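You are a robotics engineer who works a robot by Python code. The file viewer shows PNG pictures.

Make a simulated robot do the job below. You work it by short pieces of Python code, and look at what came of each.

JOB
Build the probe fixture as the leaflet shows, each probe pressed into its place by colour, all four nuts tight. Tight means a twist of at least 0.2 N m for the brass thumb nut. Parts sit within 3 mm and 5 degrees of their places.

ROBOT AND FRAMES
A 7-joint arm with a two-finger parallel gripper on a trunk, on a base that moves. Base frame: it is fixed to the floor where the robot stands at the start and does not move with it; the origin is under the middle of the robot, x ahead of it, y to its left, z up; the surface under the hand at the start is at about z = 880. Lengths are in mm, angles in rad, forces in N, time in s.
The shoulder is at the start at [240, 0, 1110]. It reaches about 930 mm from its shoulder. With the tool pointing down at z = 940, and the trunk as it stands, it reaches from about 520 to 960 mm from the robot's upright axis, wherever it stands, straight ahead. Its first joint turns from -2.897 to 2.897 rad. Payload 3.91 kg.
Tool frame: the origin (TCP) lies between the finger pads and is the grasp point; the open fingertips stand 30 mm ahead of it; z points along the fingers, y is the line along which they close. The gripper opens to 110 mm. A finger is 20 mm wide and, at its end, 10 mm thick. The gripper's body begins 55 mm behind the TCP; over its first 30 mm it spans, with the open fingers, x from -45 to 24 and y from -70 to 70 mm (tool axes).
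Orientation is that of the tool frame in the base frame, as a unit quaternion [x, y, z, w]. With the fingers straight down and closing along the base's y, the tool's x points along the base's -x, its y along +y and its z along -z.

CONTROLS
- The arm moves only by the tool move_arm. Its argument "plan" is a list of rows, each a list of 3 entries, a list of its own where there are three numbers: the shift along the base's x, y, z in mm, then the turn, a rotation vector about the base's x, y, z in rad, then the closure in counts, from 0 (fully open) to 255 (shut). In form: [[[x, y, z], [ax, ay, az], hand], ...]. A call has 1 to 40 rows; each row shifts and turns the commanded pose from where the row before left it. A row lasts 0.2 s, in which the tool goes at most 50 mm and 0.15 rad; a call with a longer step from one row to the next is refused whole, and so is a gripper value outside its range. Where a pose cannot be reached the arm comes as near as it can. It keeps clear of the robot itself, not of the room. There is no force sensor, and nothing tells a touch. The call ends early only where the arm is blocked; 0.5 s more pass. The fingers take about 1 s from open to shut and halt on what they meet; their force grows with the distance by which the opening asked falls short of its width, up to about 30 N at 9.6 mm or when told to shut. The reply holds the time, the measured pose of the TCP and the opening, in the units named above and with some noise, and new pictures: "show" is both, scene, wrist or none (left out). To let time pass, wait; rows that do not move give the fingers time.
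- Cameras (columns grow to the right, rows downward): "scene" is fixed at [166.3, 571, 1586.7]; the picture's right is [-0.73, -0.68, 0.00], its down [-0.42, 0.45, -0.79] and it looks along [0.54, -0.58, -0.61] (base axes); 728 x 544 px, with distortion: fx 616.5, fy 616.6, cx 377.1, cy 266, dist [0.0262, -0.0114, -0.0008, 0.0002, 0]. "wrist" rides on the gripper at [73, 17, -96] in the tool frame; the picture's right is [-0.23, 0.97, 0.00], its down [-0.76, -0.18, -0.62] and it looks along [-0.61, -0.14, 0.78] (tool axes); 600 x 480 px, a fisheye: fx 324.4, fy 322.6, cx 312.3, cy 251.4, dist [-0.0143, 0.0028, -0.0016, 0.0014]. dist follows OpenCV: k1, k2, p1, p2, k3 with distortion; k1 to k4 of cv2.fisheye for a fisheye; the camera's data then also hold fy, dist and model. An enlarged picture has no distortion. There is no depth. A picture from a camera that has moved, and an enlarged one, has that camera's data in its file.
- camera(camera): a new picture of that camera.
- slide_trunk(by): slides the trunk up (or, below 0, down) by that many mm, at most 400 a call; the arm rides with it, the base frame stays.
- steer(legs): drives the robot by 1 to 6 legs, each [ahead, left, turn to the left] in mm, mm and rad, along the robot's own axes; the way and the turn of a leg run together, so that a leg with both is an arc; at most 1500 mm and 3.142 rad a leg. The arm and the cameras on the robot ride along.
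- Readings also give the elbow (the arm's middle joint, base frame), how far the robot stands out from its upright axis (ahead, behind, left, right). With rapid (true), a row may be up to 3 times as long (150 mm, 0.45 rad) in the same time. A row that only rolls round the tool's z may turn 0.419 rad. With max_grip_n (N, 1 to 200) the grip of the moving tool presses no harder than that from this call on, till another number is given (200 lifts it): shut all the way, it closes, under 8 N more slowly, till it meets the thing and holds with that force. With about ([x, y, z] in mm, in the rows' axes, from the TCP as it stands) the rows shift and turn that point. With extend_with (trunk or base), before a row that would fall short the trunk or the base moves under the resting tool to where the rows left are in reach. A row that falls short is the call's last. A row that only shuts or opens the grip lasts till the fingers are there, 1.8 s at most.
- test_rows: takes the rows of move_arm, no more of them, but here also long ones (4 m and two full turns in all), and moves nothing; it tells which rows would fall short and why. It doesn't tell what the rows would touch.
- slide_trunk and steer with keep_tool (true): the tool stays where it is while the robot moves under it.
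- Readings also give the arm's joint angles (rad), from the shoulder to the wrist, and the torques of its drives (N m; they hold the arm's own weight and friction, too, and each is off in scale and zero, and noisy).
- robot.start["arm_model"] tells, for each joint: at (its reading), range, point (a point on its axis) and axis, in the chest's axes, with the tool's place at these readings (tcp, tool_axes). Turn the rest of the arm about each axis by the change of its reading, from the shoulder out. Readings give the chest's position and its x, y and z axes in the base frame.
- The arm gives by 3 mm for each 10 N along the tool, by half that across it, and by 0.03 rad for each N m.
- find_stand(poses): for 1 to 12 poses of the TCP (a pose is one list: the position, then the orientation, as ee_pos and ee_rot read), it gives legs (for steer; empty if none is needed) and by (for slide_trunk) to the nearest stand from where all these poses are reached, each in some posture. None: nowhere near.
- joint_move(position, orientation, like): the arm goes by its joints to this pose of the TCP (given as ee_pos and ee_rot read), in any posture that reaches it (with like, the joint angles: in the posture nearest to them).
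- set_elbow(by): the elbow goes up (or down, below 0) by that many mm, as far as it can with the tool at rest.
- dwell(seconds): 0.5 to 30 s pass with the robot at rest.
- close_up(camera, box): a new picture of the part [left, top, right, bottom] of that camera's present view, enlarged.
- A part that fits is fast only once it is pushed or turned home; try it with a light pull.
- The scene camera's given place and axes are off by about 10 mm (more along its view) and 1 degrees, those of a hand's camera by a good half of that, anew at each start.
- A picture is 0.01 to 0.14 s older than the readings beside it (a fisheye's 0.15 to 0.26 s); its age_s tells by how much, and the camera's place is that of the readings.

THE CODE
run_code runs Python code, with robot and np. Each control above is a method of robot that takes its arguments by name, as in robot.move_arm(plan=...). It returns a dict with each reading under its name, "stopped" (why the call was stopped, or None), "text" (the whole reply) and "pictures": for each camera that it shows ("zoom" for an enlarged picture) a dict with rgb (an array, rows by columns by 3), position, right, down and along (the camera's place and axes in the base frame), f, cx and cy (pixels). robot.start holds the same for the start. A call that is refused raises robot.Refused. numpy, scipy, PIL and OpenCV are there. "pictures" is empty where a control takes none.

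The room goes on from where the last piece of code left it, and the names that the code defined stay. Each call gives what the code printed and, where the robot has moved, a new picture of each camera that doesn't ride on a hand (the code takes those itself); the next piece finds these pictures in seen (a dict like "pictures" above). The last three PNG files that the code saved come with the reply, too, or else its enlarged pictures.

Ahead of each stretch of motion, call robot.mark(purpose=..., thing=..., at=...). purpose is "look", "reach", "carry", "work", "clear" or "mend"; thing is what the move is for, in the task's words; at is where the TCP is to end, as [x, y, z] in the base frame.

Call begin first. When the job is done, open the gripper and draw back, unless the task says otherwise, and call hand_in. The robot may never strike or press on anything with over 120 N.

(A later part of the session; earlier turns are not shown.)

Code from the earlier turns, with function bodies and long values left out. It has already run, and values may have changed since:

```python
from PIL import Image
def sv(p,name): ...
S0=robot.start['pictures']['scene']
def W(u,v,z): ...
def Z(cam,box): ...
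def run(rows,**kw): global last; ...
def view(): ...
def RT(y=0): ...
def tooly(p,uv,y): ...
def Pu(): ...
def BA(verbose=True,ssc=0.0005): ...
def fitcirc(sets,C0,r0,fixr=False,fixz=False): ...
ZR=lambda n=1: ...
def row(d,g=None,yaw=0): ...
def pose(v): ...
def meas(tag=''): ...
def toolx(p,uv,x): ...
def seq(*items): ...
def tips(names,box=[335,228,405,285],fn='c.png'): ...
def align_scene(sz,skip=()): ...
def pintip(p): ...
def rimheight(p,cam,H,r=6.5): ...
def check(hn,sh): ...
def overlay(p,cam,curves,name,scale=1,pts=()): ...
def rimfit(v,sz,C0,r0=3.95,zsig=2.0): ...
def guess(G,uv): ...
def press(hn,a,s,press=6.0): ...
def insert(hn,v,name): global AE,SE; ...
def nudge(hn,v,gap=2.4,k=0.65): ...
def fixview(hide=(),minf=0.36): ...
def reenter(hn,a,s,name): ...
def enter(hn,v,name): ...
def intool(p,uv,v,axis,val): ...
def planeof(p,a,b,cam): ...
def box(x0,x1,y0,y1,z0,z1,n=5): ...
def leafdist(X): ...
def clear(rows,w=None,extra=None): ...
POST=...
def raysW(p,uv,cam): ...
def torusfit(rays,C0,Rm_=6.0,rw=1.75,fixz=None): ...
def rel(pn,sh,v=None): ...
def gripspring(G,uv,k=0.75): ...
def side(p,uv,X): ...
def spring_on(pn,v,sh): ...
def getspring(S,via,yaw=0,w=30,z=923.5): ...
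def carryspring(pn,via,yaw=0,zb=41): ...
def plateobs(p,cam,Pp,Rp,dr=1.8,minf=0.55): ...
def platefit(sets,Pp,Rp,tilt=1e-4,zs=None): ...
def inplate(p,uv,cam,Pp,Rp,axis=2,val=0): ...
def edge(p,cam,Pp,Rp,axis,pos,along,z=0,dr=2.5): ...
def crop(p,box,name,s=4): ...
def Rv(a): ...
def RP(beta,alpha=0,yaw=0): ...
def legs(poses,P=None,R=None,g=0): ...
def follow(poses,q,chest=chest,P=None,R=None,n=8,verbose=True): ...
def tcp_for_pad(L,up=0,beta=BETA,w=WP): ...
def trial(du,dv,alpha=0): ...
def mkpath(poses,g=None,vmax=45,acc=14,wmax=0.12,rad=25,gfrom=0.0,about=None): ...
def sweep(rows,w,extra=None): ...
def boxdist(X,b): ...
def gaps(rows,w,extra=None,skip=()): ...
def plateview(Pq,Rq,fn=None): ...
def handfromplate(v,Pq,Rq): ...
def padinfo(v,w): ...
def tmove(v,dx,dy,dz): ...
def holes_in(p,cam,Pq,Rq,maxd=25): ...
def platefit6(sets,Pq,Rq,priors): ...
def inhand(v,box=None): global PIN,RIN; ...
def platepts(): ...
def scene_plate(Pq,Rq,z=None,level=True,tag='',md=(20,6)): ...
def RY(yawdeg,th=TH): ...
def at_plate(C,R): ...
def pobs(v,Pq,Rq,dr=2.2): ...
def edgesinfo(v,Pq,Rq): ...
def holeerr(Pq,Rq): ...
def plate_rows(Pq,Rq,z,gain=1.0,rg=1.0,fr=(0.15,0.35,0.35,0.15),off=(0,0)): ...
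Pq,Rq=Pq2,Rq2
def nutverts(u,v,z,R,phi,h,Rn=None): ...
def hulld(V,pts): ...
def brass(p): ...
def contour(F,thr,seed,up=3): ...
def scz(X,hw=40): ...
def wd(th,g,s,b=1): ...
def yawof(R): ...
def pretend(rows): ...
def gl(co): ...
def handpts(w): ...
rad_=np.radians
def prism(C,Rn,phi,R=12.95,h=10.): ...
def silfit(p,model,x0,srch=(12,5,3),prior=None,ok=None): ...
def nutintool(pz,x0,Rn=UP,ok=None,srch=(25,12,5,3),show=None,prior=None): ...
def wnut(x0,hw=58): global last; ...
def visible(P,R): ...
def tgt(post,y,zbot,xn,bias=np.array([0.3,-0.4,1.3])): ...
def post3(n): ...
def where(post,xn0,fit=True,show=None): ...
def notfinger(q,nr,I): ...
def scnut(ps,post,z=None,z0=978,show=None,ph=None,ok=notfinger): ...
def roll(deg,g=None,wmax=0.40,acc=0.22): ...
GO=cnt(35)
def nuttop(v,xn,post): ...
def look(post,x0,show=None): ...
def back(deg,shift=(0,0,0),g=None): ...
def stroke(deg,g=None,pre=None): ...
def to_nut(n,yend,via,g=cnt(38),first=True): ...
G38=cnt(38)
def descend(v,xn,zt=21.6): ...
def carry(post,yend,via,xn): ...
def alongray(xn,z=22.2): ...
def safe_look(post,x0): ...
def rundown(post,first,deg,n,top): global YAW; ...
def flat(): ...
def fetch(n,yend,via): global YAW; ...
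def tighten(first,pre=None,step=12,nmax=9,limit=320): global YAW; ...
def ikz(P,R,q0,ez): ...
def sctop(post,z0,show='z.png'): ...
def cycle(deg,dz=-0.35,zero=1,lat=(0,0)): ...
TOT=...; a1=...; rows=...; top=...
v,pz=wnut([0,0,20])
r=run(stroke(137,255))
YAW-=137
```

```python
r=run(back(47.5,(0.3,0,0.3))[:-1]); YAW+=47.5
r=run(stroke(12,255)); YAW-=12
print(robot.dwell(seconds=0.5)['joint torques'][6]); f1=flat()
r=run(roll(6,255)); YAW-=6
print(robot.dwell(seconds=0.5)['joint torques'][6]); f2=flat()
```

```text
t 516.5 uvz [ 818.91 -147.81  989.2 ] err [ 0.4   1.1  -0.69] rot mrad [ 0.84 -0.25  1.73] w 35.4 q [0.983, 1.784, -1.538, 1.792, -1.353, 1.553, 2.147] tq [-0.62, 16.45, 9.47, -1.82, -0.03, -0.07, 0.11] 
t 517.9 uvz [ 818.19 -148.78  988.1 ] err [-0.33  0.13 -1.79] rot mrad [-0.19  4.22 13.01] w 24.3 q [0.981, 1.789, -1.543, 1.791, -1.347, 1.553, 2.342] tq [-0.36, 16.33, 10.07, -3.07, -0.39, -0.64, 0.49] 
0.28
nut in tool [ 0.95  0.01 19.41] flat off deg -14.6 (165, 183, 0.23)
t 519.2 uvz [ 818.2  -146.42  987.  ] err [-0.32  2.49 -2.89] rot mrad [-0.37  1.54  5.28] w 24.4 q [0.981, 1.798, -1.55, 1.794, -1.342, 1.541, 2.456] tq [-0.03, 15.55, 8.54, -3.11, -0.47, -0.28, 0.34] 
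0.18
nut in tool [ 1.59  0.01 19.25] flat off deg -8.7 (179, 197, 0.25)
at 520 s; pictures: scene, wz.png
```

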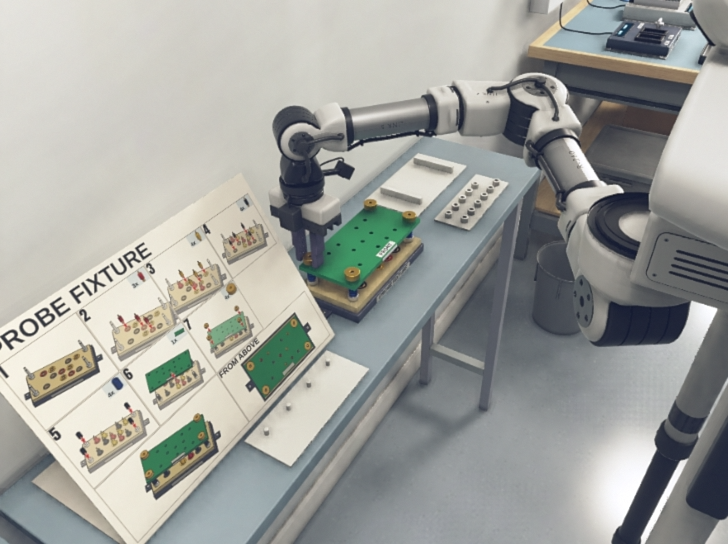

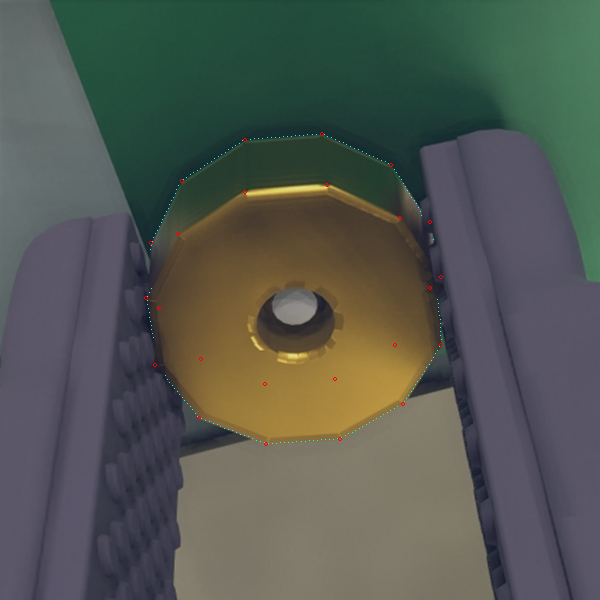

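```python
P0=Pu(); END=np.array([670,-390,1100.])
rows=mkpath([(P0+[0,-0.5,26],RT(rad_(YAW))),(np.array([790,-205,1055.]),RT(rad_(YAW+6))),(END,RT(rad_(YAW+30)))],g=0,vmax=45,acc=11,rad=12,gfrom=0.5)
rows=[[s_,w_,G38 if g==255 else g] for s_,w_,g in rows]
t_=robot.test_rows(plan=rows)['text']; print(len(rows),clear(rows),t_)
if 'every row' in t_:
    robot.mark(purpose='clear',thing='brass thumb nut',at=W(*END).tolist())
    r=run(seq(('g',G38))+rows+[[[0,0,0],[0,0,0],0]])
    ps=scz(W(775,-246,945),88); sv(ps,'z.png'); v=view(); sv(v['full'],'w.png')
    Pq2,Rq2,p=scene_plate(Pq,Rq,level=False,tag='final',md=(20,6,1.5))
    for n_ in POST: print(n_,end=' '); scnut(scz(POST[n_]+[0,0,52],35),n_,z0=968.4,ok=None)
```

```text
12 [24.32 41.74] every row is in reach
t 522.9 uvz [ 670.48 -387.89 1099.  ] err [ 0.48  2.11 -1.  ] rot mrad [-0.97  3.7  -4.45] w 109.9 q [1.651, 1.831, -1.251, 1.873, -1.218, 1.789, 1.433] tq [-0.56, 14.98, 8.66, -2.4, -0.14, 0.01, 0.04] 
final 11 0.008 plate [ 774.23 -246.6   953.53] tilt mrad [-0.42  1.01] yaw mrad -3.0
BR scene: side,top [  0.08 968.26] phi 29.0 (58, 80, 0.38)
FR scene: side,top [  0.05 968.38] phi 29.8 (54, 76, 0.44)
BL scene: side,top [  0.13 968.3 ] phi 1.1 (91, 104, 0.39)
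FL scene: side,top [ -0.01 968.24] phi 18.9 (102, 111, 0.34)
at 523 s; pictures: scene, z.png, w.png
```

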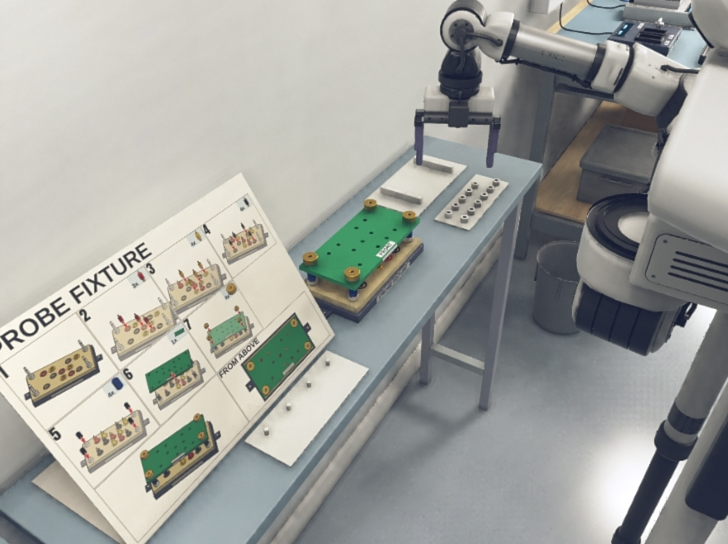

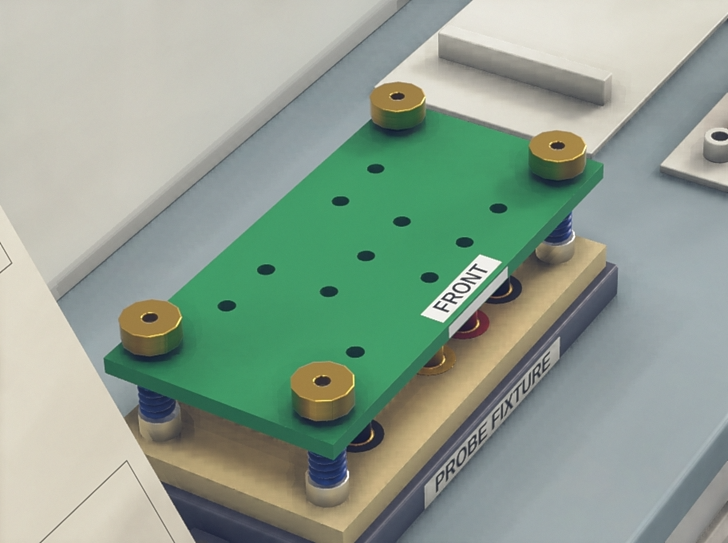

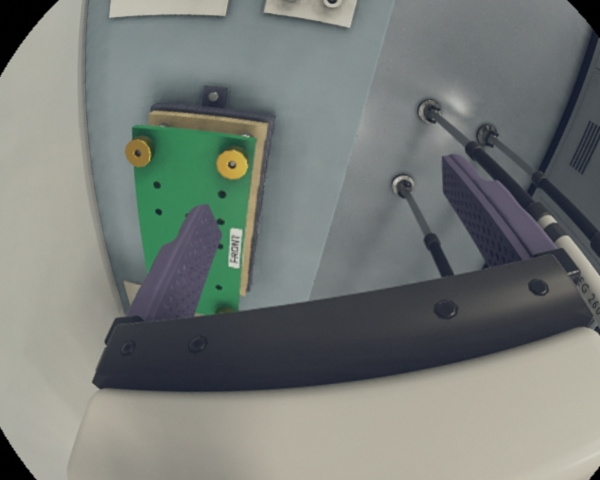

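```python
now=robot.camera(camera='scene')['pictures']['scene']
A_=S0['rgb'].astype(float); B_=now['rgb'].astype(float); B_*=A_.mean()/B_.mean()
D_=np.clip(np.abs(A_-B_).max(2)*4,0,255).astype(np.uint8)
Image.fromarray(np.concatenate([S0['rgb'],np.repeat(D_[...,None],3,2)],1)).save('d.png')
sv(Z('scene',[232,305,325,410]),'l.png')
sv(scz(W(735,-246,925),55),'z.png')
```

```text
at 523 s; pictures: d.png, l.png, z.png
```

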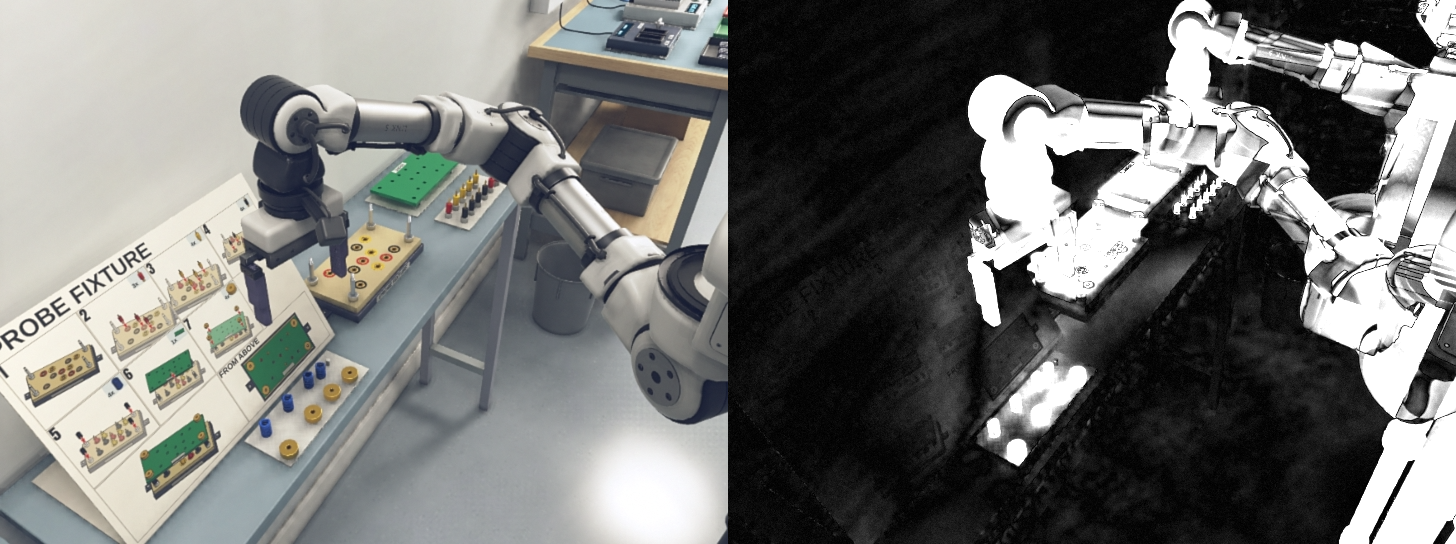

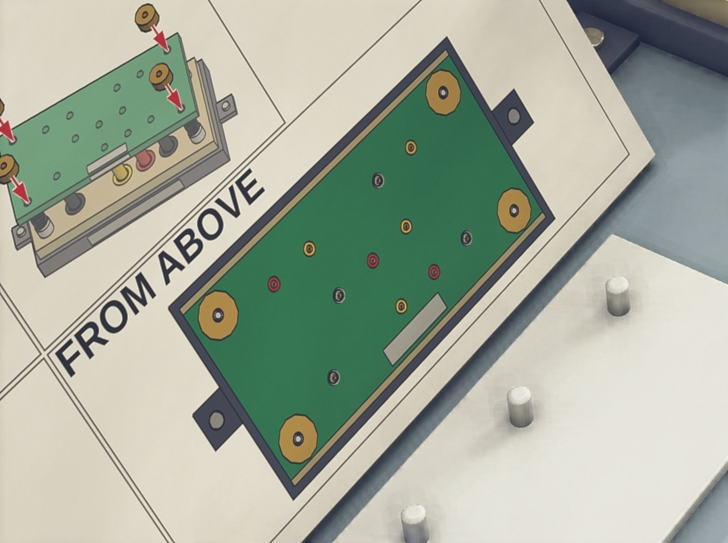

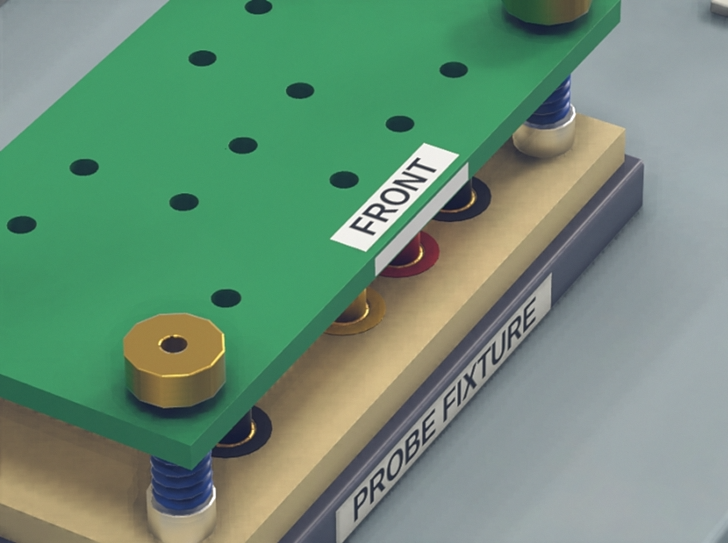

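Request:
hand_in()

```text
Handed in.
```

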